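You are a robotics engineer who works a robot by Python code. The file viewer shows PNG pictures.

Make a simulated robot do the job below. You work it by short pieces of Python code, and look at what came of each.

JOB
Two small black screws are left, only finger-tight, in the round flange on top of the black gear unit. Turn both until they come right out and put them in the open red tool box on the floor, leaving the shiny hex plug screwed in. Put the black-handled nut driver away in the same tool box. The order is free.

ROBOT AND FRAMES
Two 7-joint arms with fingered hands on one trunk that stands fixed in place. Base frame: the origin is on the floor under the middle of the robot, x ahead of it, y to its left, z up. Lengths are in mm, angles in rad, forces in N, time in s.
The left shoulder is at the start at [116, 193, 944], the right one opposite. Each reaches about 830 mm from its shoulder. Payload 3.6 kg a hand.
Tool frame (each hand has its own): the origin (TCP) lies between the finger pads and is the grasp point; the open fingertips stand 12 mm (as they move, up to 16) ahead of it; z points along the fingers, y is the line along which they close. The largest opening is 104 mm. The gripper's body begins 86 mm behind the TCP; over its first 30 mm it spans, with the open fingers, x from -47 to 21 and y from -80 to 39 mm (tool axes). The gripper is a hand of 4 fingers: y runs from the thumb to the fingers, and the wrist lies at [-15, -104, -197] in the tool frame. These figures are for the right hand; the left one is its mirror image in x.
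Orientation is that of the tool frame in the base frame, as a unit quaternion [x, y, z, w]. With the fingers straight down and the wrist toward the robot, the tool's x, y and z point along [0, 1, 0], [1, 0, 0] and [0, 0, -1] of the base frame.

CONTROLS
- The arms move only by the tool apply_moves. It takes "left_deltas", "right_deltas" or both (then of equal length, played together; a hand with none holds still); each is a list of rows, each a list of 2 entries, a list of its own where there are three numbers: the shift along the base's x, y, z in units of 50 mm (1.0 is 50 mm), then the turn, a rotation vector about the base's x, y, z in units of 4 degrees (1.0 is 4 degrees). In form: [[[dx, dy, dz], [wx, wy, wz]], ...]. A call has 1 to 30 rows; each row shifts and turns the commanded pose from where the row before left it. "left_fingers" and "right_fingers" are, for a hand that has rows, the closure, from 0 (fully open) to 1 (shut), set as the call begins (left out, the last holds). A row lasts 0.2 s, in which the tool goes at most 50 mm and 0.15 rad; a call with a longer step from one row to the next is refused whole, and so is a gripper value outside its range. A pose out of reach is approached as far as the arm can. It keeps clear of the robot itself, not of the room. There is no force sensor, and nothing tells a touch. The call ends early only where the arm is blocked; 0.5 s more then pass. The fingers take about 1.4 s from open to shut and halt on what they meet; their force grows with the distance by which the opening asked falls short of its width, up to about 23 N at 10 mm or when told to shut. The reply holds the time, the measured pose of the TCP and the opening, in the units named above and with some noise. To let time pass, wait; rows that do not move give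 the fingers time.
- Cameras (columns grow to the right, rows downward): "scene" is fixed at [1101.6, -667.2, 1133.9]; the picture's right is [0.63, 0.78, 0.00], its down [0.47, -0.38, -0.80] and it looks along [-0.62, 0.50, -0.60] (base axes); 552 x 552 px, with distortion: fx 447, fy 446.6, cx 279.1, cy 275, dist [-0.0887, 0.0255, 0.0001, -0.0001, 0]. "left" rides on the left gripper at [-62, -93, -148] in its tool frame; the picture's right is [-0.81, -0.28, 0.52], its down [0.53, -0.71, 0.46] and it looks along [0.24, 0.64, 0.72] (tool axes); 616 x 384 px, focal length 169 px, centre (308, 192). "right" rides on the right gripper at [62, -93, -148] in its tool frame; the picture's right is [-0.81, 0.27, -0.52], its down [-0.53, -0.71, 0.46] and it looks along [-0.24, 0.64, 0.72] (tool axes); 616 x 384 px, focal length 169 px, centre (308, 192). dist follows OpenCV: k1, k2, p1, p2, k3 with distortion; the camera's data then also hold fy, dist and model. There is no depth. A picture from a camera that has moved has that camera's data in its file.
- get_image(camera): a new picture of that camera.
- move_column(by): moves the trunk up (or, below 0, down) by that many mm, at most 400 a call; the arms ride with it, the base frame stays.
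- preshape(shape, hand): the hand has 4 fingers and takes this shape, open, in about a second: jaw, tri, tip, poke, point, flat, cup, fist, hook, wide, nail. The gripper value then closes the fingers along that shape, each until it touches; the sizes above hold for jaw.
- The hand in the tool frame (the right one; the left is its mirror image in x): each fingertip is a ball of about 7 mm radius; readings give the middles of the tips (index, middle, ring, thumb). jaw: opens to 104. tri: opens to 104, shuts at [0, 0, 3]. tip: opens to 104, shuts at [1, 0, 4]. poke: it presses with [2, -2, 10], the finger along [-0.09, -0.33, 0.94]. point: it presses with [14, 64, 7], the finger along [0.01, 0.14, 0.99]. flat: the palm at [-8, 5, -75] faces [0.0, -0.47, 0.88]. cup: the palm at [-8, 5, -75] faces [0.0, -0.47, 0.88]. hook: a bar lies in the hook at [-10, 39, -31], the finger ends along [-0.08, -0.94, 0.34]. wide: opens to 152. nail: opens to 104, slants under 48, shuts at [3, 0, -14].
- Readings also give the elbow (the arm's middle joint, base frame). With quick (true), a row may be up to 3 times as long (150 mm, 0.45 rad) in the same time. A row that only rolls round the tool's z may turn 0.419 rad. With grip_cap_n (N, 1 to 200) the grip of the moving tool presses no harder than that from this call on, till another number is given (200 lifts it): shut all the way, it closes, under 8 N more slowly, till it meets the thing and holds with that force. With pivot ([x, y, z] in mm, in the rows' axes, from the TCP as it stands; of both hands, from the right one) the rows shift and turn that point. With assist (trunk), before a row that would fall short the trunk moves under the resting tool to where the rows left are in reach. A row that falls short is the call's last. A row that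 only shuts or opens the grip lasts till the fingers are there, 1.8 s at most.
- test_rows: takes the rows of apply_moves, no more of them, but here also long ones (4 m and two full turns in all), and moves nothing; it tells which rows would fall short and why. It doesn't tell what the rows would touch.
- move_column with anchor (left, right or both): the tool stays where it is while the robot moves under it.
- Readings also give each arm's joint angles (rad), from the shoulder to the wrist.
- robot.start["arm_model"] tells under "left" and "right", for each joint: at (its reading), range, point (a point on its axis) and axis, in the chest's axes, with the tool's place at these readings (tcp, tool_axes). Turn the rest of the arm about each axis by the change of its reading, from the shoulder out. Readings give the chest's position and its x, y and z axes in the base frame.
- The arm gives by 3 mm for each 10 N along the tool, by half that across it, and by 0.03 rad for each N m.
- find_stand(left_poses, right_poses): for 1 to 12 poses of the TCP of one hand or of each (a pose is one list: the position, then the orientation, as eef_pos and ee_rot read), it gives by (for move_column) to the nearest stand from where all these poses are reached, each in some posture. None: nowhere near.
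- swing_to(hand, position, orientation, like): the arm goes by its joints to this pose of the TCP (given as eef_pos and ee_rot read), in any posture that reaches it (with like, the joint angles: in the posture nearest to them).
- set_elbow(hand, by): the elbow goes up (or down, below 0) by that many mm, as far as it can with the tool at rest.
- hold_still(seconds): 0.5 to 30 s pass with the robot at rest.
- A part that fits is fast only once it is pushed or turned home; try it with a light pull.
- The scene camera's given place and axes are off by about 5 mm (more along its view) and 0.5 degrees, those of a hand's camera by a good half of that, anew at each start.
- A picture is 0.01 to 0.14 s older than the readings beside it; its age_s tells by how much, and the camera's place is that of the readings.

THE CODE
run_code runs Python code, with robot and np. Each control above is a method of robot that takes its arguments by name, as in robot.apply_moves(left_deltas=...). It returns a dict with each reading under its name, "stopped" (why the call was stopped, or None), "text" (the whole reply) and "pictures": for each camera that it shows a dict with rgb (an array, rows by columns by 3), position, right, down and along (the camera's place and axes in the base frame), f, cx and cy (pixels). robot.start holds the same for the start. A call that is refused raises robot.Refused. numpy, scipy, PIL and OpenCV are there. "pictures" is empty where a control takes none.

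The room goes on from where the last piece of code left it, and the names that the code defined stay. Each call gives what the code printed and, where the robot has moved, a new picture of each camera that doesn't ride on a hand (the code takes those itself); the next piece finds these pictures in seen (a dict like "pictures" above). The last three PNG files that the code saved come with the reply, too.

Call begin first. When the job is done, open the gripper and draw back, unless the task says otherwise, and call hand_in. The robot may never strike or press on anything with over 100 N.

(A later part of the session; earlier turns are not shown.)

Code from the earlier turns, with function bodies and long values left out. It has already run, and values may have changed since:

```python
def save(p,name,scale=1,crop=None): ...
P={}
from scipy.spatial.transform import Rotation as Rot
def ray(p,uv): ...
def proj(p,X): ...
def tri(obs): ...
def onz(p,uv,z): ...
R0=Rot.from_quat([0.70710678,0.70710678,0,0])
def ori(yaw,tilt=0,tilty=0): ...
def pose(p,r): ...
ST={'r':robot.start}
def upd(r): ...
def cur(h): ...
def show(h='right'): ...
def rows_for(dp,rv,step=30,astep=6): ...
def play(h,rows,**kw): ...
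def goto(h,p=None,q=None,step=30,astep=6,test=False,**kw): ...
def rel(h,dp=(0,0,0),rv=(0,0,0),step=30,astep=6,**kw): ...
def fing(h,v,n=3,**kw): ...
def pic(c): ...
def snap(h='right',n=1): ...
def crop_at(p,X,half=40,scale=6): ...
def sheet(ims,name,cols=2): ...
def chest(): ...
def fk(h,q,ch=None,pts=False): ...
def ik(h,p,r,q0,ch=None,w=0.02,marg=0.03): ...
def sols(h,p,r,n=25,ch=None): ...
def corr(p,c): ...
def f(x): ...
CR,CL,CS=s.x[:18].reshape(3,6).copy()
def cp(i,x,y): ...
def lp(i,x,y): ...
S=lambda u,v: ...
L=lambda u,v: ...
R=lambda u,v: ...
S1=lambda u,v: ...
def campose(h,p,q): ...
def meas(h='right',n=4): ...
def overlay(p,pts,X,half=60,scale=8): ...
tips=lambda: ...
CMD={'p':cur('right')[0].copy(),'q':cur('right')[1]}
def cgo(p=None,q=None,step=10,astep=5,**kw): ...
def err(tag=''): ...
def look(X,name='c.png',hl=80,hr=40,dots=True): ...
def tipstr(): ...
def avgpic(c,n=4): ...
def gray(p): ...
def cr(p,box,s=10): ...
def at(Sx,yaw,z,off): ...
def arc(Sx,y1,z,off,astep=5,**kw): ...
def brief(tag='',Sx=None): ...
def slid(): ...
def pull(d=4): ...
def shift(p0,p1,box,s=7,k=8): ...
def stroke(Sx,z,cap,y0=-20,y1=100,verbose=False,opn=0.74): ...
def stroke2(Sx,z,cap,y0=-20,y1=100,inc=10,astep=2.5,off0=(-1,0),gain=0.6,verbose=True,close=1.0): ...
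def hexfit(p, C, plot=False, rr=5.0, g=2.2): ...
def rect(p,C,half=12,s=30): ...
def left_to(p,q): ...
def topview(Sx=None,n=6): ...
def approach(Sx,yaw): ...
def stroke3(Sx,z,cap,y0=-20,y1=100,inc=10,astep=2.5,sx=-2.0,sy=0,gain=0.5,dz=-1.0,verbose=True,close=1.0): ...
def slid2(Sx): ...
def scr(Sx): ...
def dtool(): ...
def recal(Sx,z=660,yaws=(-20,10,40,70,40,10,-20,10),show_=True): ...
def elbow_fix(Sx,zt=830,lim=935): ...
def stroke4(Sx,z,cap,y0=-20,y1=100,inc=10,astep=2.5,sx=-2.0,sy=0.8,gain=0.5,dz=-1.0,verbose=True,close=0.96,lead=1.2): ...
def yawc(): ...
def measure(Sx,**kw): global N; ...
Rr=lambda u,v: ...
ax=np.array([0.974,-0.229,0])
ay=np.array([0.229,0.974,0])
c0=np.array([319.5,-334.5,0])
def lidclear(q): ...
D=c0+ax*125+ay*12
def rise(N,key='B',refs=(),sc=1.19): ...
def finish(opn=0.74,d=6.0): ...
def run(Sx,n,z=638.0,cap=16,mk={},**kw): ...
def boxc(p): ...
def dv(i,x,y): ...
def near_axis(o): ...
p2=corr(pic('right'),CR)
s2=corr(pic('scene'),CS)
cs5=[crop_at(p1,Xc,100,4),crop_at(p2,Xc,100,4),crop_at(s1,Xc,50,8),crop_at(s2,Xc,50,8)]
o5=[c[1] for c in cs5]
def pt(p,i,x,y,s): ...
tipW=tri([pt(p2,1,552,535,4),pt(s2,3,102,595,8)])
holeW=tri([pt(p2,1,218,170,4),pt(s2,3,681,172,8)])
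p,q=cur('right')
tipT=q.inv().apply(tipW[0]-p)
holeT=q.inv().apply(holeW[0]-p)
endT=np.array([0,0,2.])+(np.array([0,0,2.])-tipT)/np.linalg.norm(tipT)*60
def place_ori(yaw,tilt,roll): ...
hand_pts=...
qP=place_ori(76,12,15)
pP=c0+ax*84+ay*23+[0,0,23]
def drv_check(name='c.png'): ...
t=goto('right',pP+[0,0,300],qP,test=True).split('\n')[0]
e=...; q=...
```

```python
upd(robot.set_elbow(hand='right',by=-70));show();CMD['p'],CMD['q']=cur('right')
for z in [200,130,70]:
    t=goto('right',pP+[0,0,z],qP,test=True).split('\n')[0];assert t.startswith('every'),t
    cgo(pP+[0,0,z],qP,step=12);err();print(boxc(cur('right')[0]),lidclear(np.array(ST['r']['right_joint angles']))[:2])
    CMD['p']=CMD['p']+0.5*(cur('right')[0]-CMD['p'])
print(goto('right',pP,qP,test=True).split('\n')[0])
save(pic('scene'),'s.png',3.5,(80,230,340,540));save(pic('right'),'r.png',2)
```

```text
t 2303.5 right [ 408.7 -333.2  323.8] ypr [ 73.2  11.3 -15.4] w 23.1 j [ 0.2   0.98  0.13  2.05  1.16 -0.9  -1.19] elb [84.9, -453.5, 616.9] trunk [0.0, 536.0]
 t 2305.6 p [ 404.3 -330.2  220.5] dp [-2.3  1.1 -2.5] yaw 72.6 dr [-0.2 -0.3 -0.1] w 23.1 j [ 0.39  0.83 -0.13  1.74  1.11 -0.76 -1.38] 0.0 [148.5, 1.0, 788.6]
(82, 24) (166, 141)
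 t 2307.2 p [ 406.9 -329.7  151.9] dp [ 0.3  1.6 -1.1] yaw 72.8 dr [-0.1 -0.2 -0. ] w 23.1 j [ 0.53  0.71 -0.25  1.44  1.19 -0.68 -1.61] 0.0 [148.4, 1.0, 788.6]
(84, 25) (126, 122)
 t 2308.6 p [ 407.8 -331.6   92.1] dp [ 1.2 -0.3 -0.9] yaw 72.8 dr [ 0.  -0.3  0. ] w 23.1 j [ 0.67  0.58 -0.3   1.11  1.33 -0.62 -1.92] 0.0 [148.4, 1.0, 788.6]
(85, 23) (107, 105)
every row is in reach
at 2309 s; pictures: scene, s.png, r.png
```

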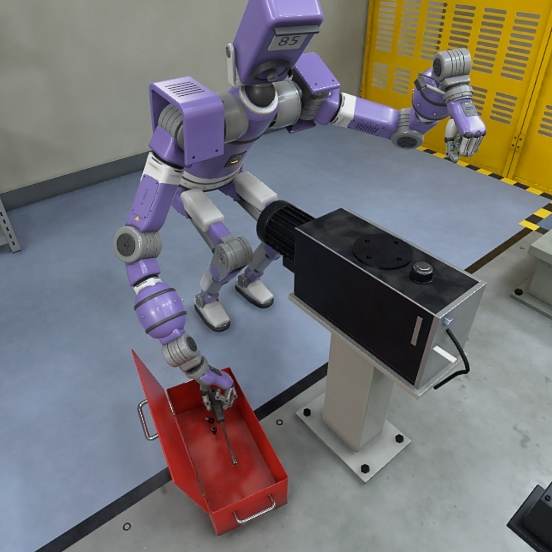

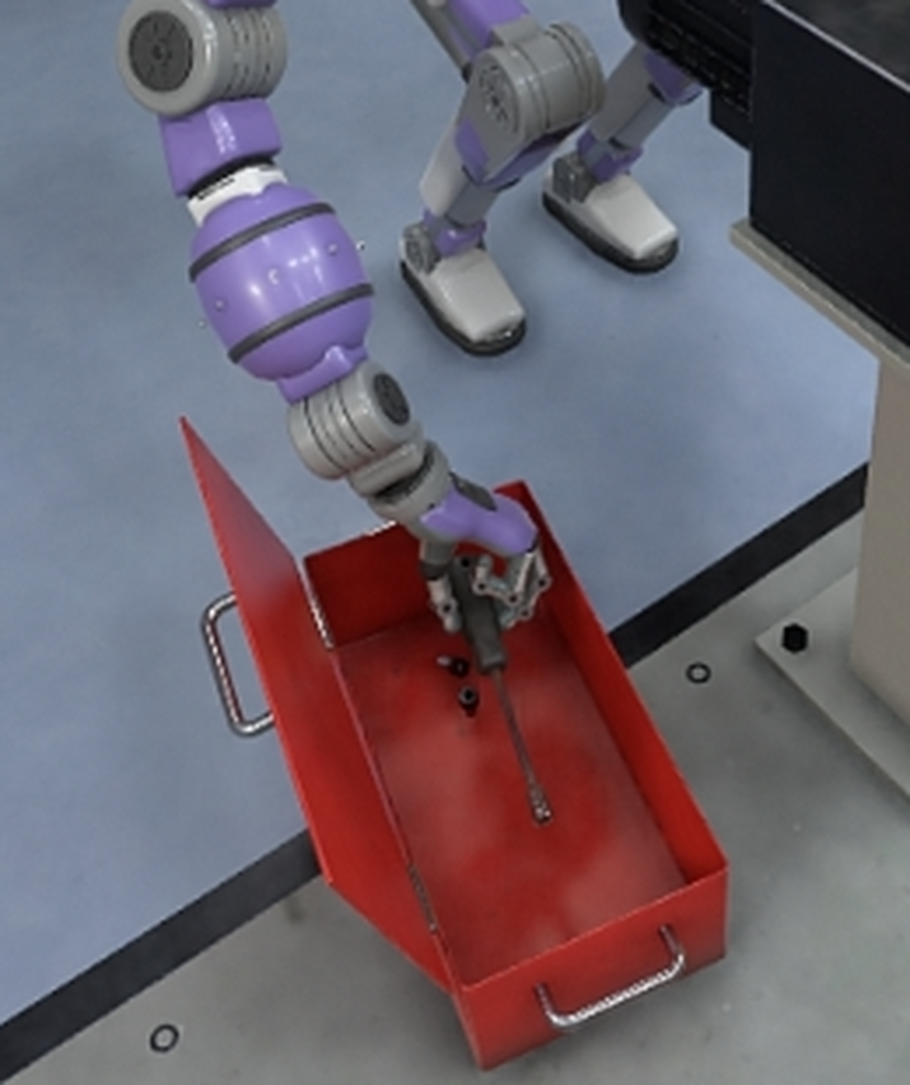

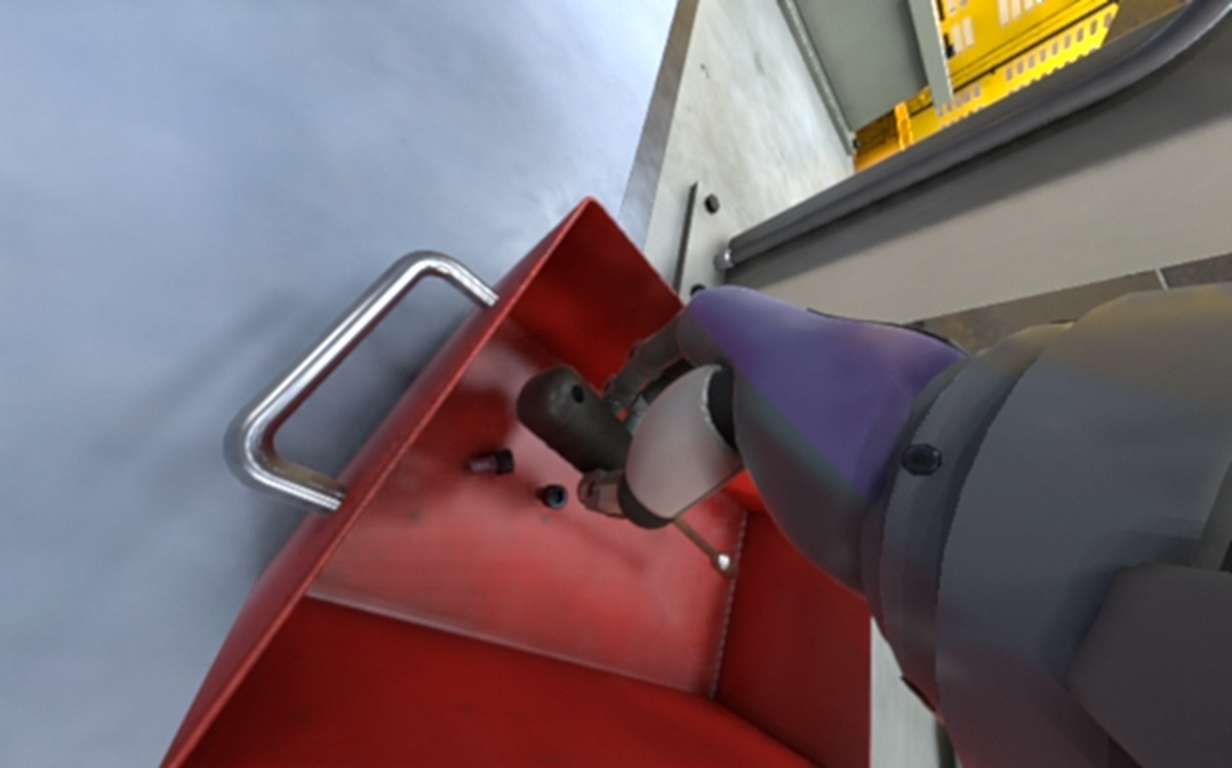

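```python
for z in [40,22,10,2]:
    cgo(pP+[0,0,z],qP,step=4);err();print(boxc(cur('right')[0]),tipstr())
    if np.linalg.norm(cur('right')[0]-CMD['p'])>4: print('held up');break
save(pic('scene'),'s.png',3.5,(80,230,340,540));save(pic('right'),'r.png',2)
```

```text
t 2310.6 p [ 407.6 -332.1   63.6] dp [ 1.  -0.8  0.6] yaw 72.7 dr [-0.1 -0.2 -0.1] w 22.4 j [ 0.76  0.5  -0.28  0.89  1.43 -0.62 -2.14] 0.0 [148.5, 1.0, 788.6]
(85, 23) [8.8, 18.0, 3.8] [-9.4, 17.9, 4.2] [-0.2, -22.4, 2.6]
 t 2311.9 p [ 405.7 -331.1   44.1] dp [-0.9  0.2 -0.9] yaw 72.8 dr [ 0.  -0.3  0. ] w 22.3 j [ 0.83  0.44 -0.25  0.72  1.49 -0.62 -2.3 ] 0.0 [148.5, 1.0, 788.5]
(83, 23) [8.8, 18.0, 3.8] [-9.4, 17.9, 4.2] [-0.2, -22.4, 2.6]
 t 2312.9 p [ 406.2 -330.7   32.1] dp [-0.4  0.6 -0.9] yaw 72.8 dr [-0.1 -0.3  0. ] w 22.3 j [ 0.89  0.39 -0.22  0.56  1.54 -0.64 -2.45] 0.0 [148.5, 1.0, 788.5]
(84, 24) [8.8, 18.0, 3.8] [-9.4, 17.6, 3.0] [1.0, -22.1, 3.5]
 t 2313.7 p [ 406.3 -331.4   24.6] dp [-0.3 -0.1 -0.4] yaw 72.6 dr [-0.2 -0.3 -0.1] w 23.0 j [ 0.97  0.36 -0.17  0.4   1.59 -0.65 -2.6 ] 0.0 [148.3, 1.1, 788.6]
(84, 23) [8.8, 18.0, 3.8] [-9.4, 17.6, 3.0] [1.0, -22.1, 3.5]
at 2314 s; pictures: scene, s.png, r.png
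```

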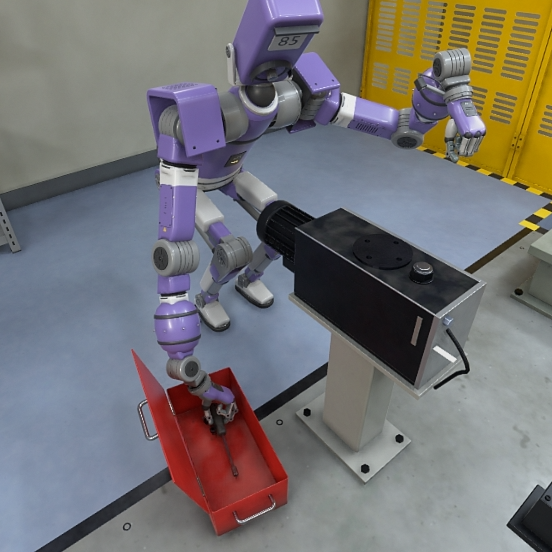

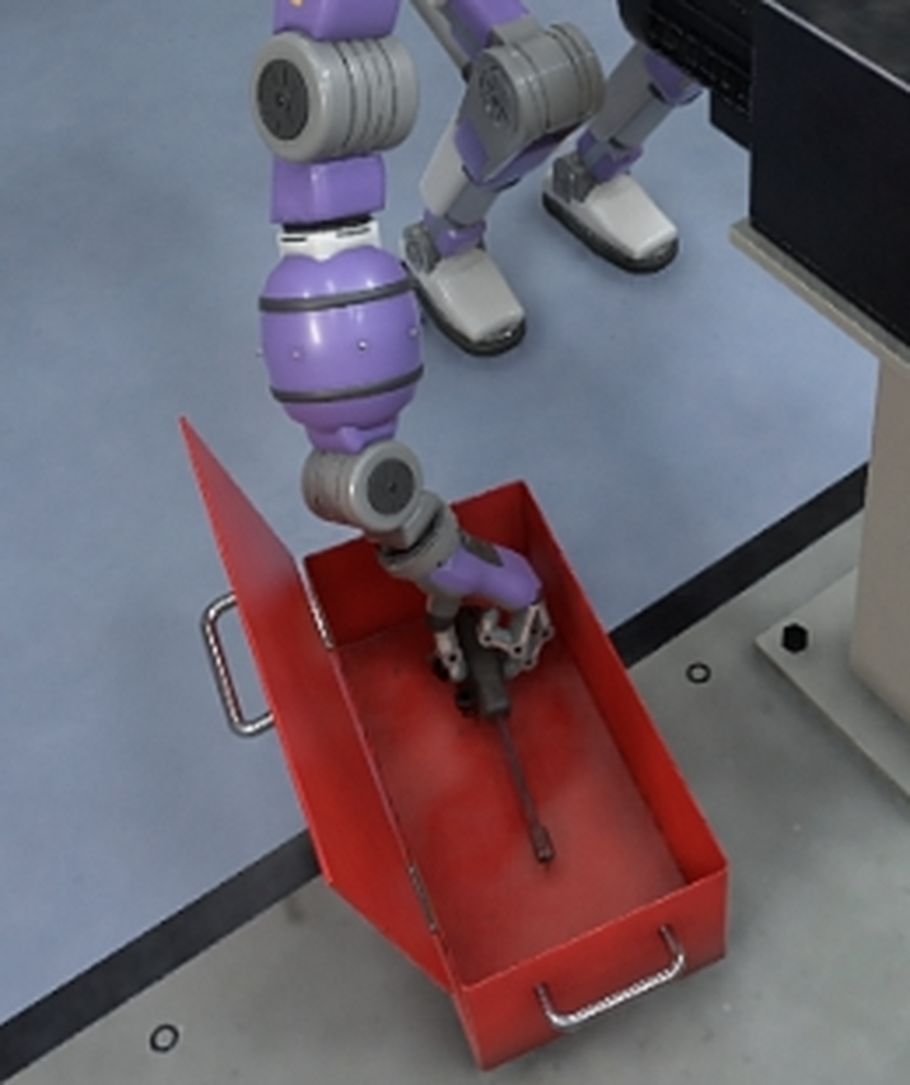

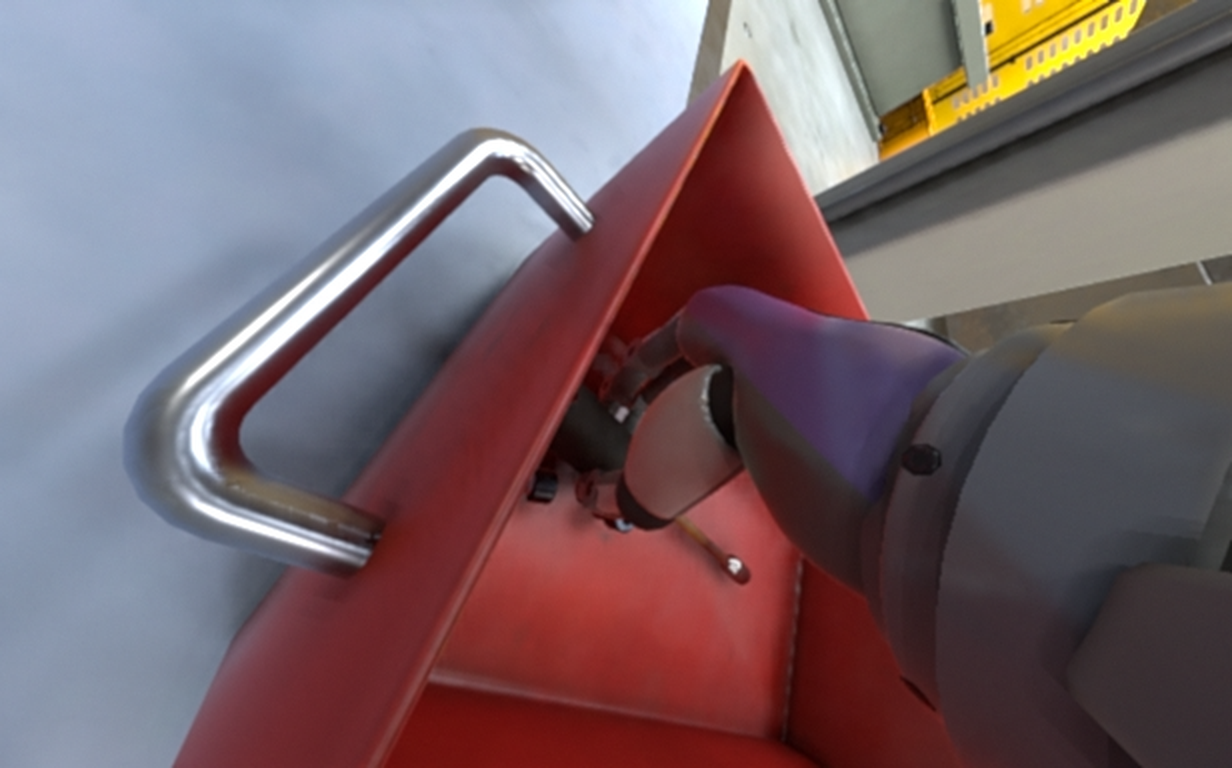

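```python
cgo(pP+[0,0,-1],qP,step=2);err()
fing('right',0.6,6);upd(robot.hold_still(seconds=1));err();print(tipstr())
cgo(pP+[0,0,45],qP,step=5);err()
save(pic('scene'),'s0.png',3.5,(80,230,340,540))
cgo(pP+[0,0,200],qP,step=12);err()
cgo(D+[0,0,330],ori(20,5),step=20,astep=4);show()
save(pic('scene'),'s.png',3.5,(80,230,340,540));save(pic('right'),'r.png',2)
```

```text
t 2314.6 p [ 407.2 -329.7   21.7] dp [ 0.6  1.6 -0.3] yaw 72.7 dr [-0.1 -0.3 -0.1] w 22.8 j [ 1.05  0.33 -0.09  0.22  1.61 -0.66 -2.76] 0.0 [148.4, 1.0, 788.9]
 t 2317.9 p [ 408.2 -333.4   23.5] dp [ 1.6 -2.1  1.5] yaw 72.8 dr [ 0.1 -0.5  0. ] w 42.0 j [ 1.06  0.33 -0.1   0.22  1.6  -0.67 -2.75] 0.0 [148.0, 1.3, 789.0]
[8.8, 28.2, 4.1] [-8.3, 28.6, 4.2] [-0.2, -29.0, 2.8]
 t 2320.4 p [ 405.1 -332.    68. ] dp [-1.5 -0.7  0. ] yaw 72.6 dr [-0.2 -0.2 -0.2] w 42.6 j [ 0.74  0.51 -0.28  0.93  1.4  -0.62 -2.09] 0.0 [148.4, 1.0, 788.3]
 t 2323.4 p [ 406.7 -331.4  222.5] dp [ 0.1 -0.1 -0.5] yaw 72.6 dr [-0.2 -0.2 -0.2] w 42.6 j [ 0.4   0.85 -0.15  1.74  1.12 -0.75 -1.37] 0.0 [148.4, 1.0, 788.3]
t 2326.8 right [ 444.2 -351.   329.3] ypr [19.9  5.1 -0.2] w 42.6 j [ 0.35  0.71  0.25  2.    0.89 -1.03 -0.29] elb [80.4, -401.2, 554.8] trunk [0.0, 536.0]
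at 2327 s; pictures: scene, s0.png, s.png, r.png
```

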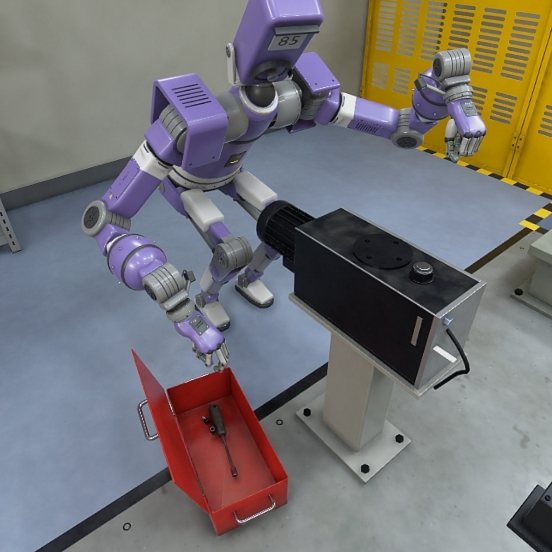

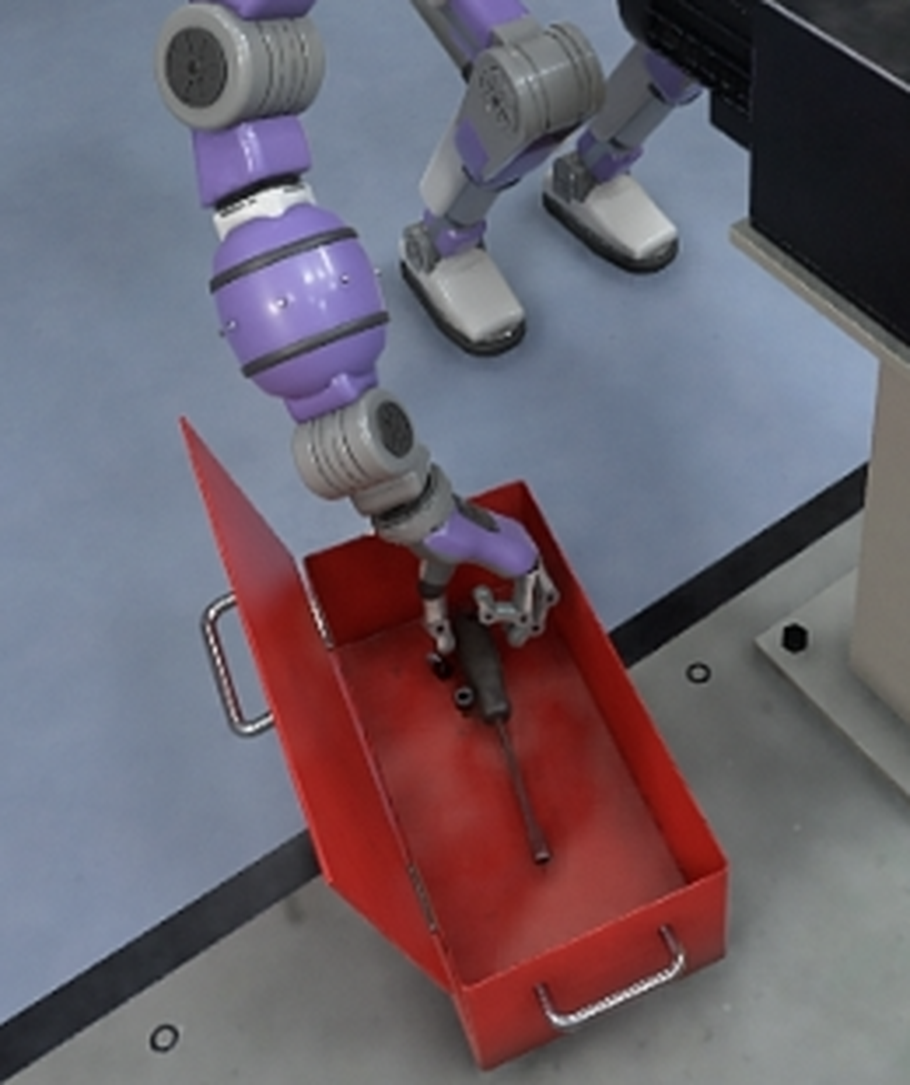

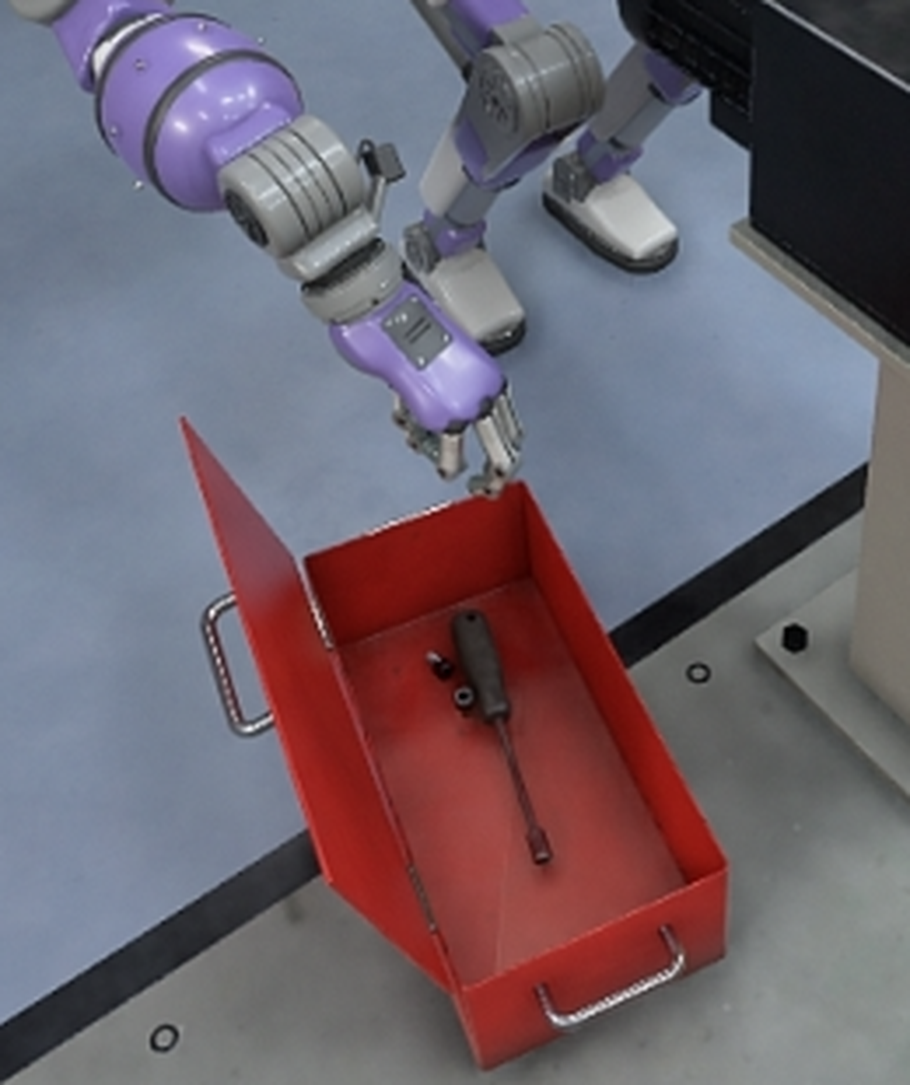

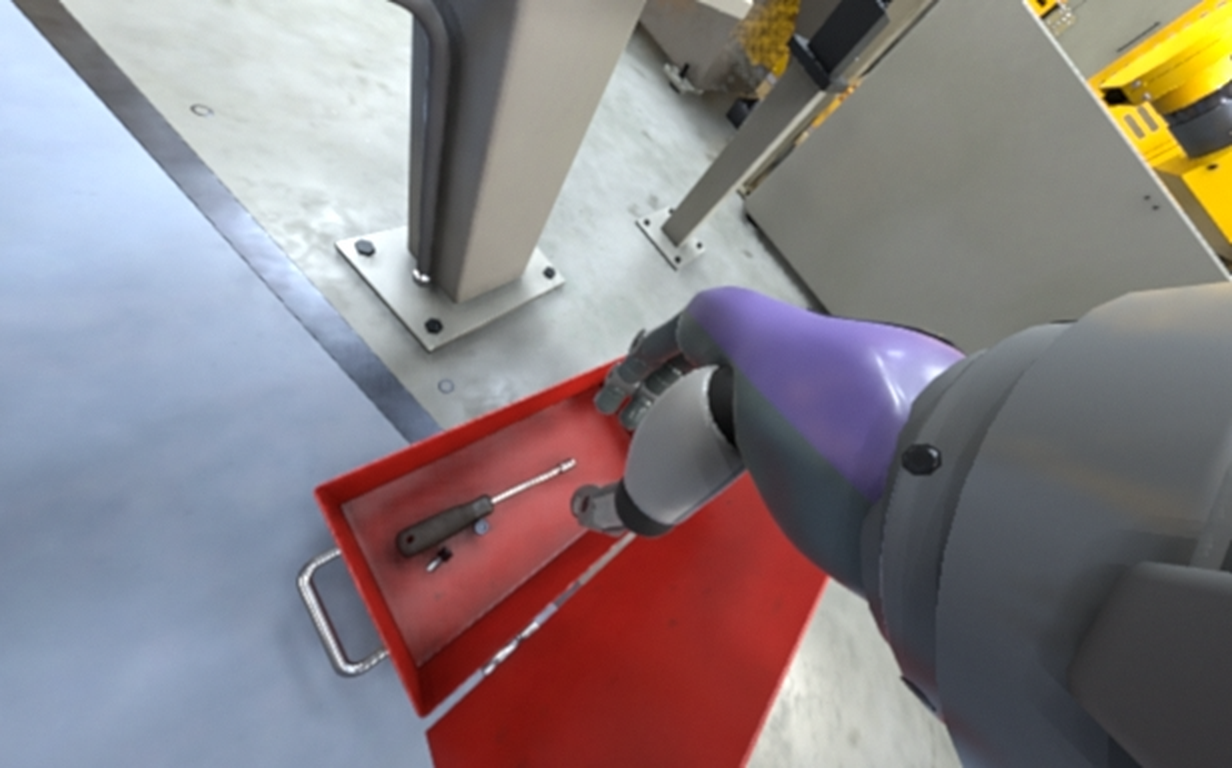

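```python
cgo([530,-360,460],ori(0),step=25)
upd(robot.move_column(by=175));CMD['p'],CMD['q']=cur('right')
cgo([560,-350,800],ori(0),step=25,right_fingers=0.0)
upd(robot.preshape(shape='jaw',hand='right'));upd(robot.preshape(shape='jaw',hand='left'))
upd(robot.hold_still(seconds=3));show();show('left')
F=pic('scene')
sheet([cr(p,b,4) for b in [(290,180,500,340),(110,380,320,540)] for p in (P['scene'],F)],'c.png')
save(pic('right'),'r.png',2)
```

```text
t 2338.0 right [ 561.1 -351.2  801.5] ypr [ 0.2  0.  -0.2] w 97.1 j [ 1.36  0.97 -0.11  1.95  0.97 -1.69  0.37] elb [249.7, -449.4, 814.1] trunk [-175.0, 361.0]
t 2338.0 left [600.2 278.2 879.4] ypr [-20.1  -0.3   0.2] w 102.6 j [ 1.81  0.8  -0.36  1.73  1.12 -1.79  0.14] elb [329.1, 409.0, 865.2] trunk [-175.0, 361.0]
at 2339 s; pictures: scene, c.png, r.png
```

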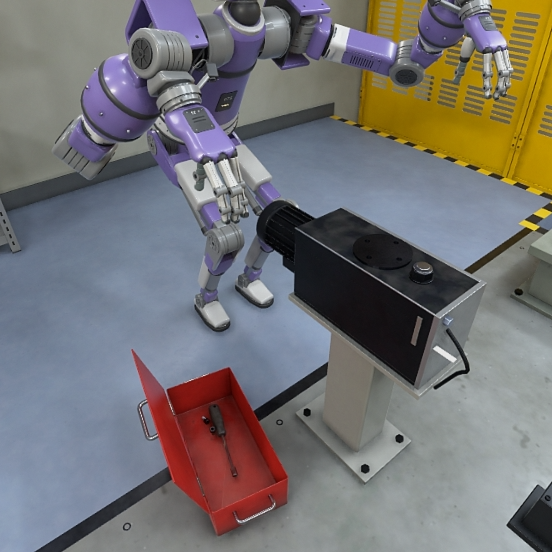

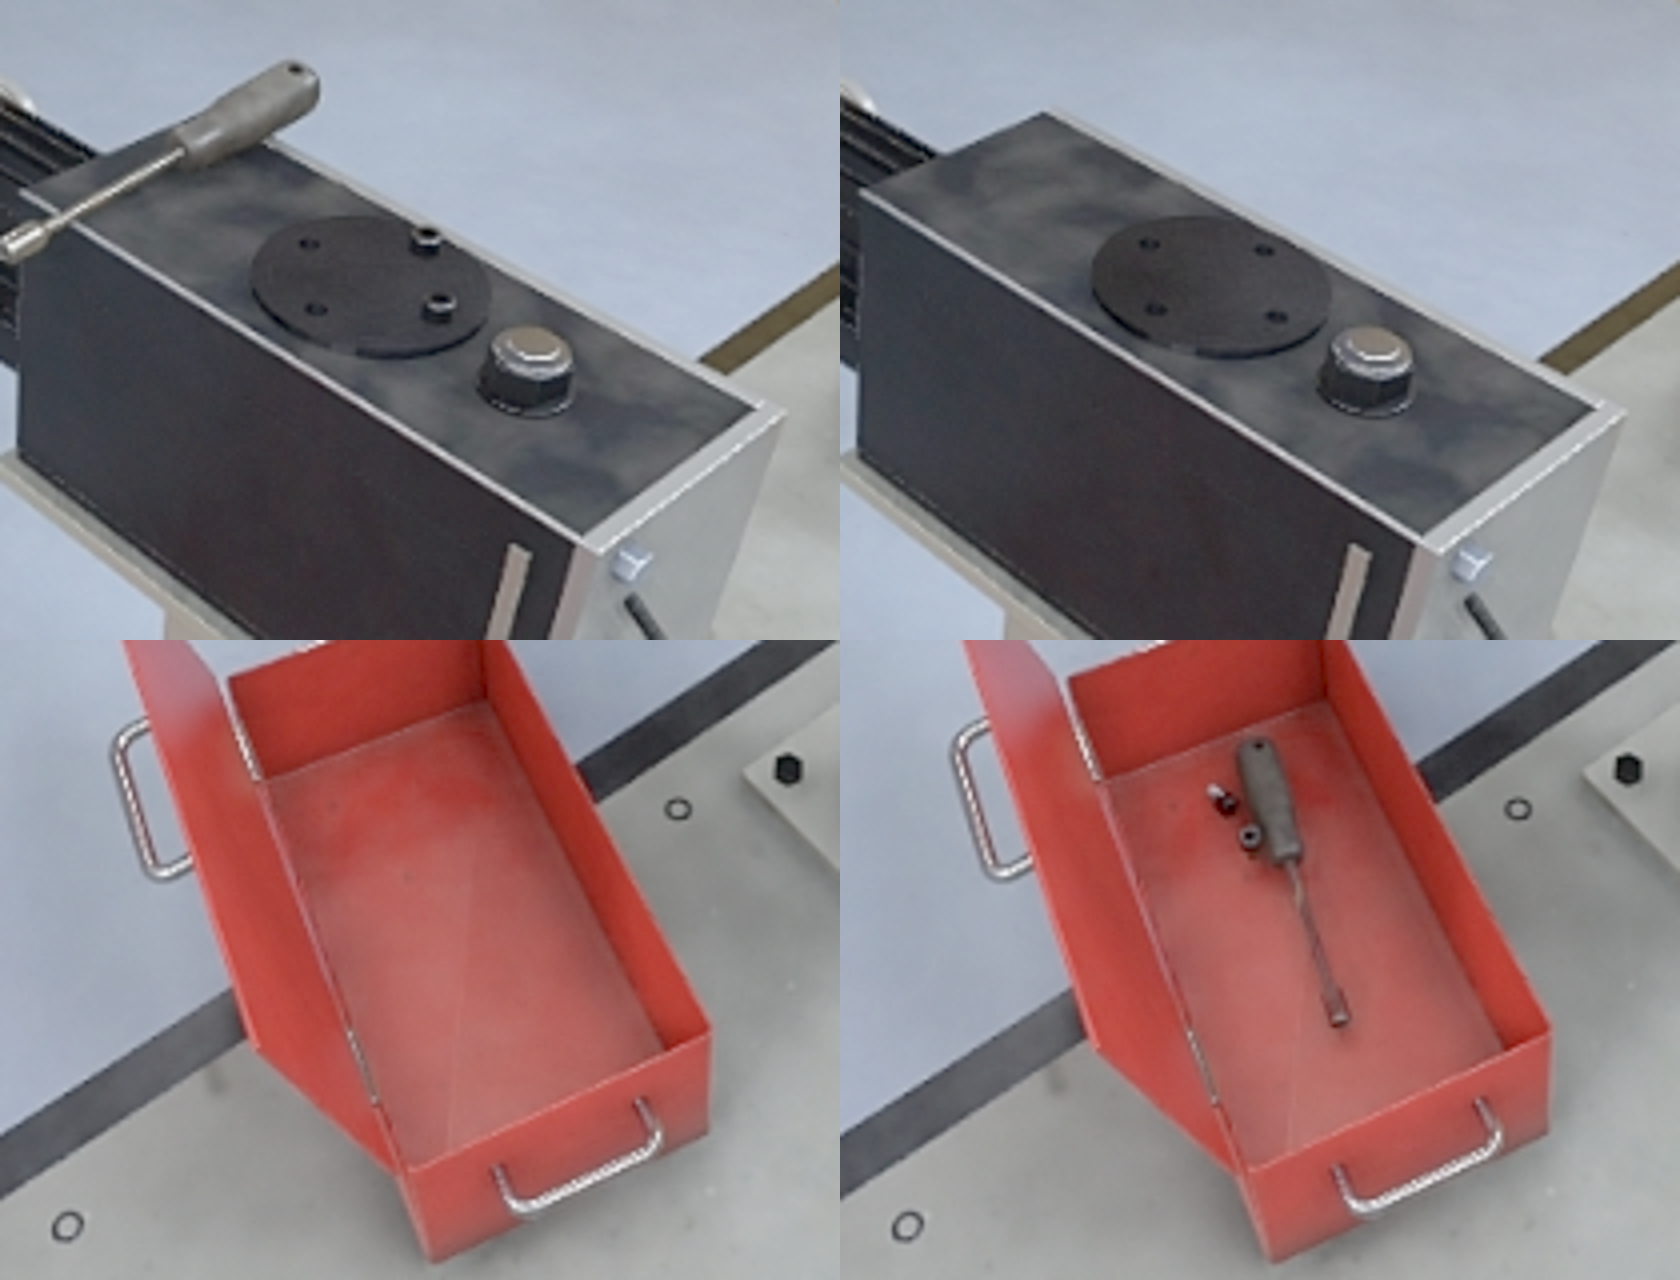

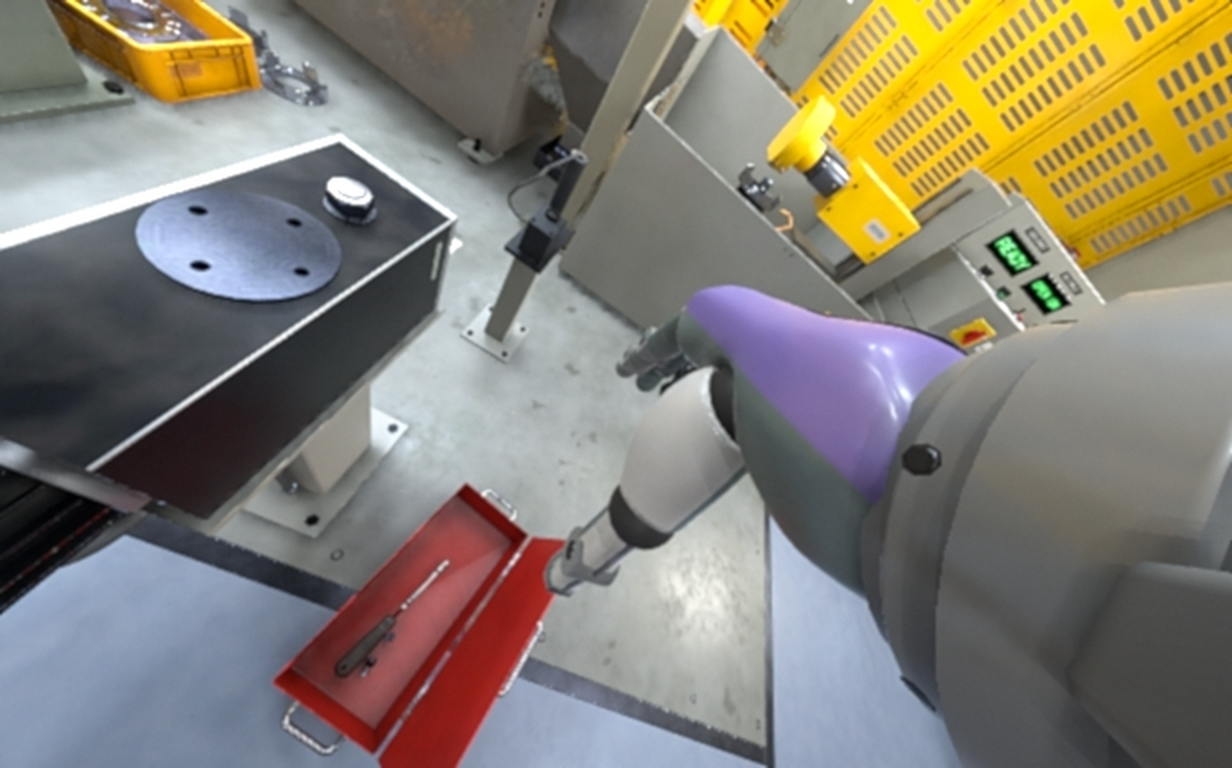

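Request:
hand_in()

```text
Handed in.
```

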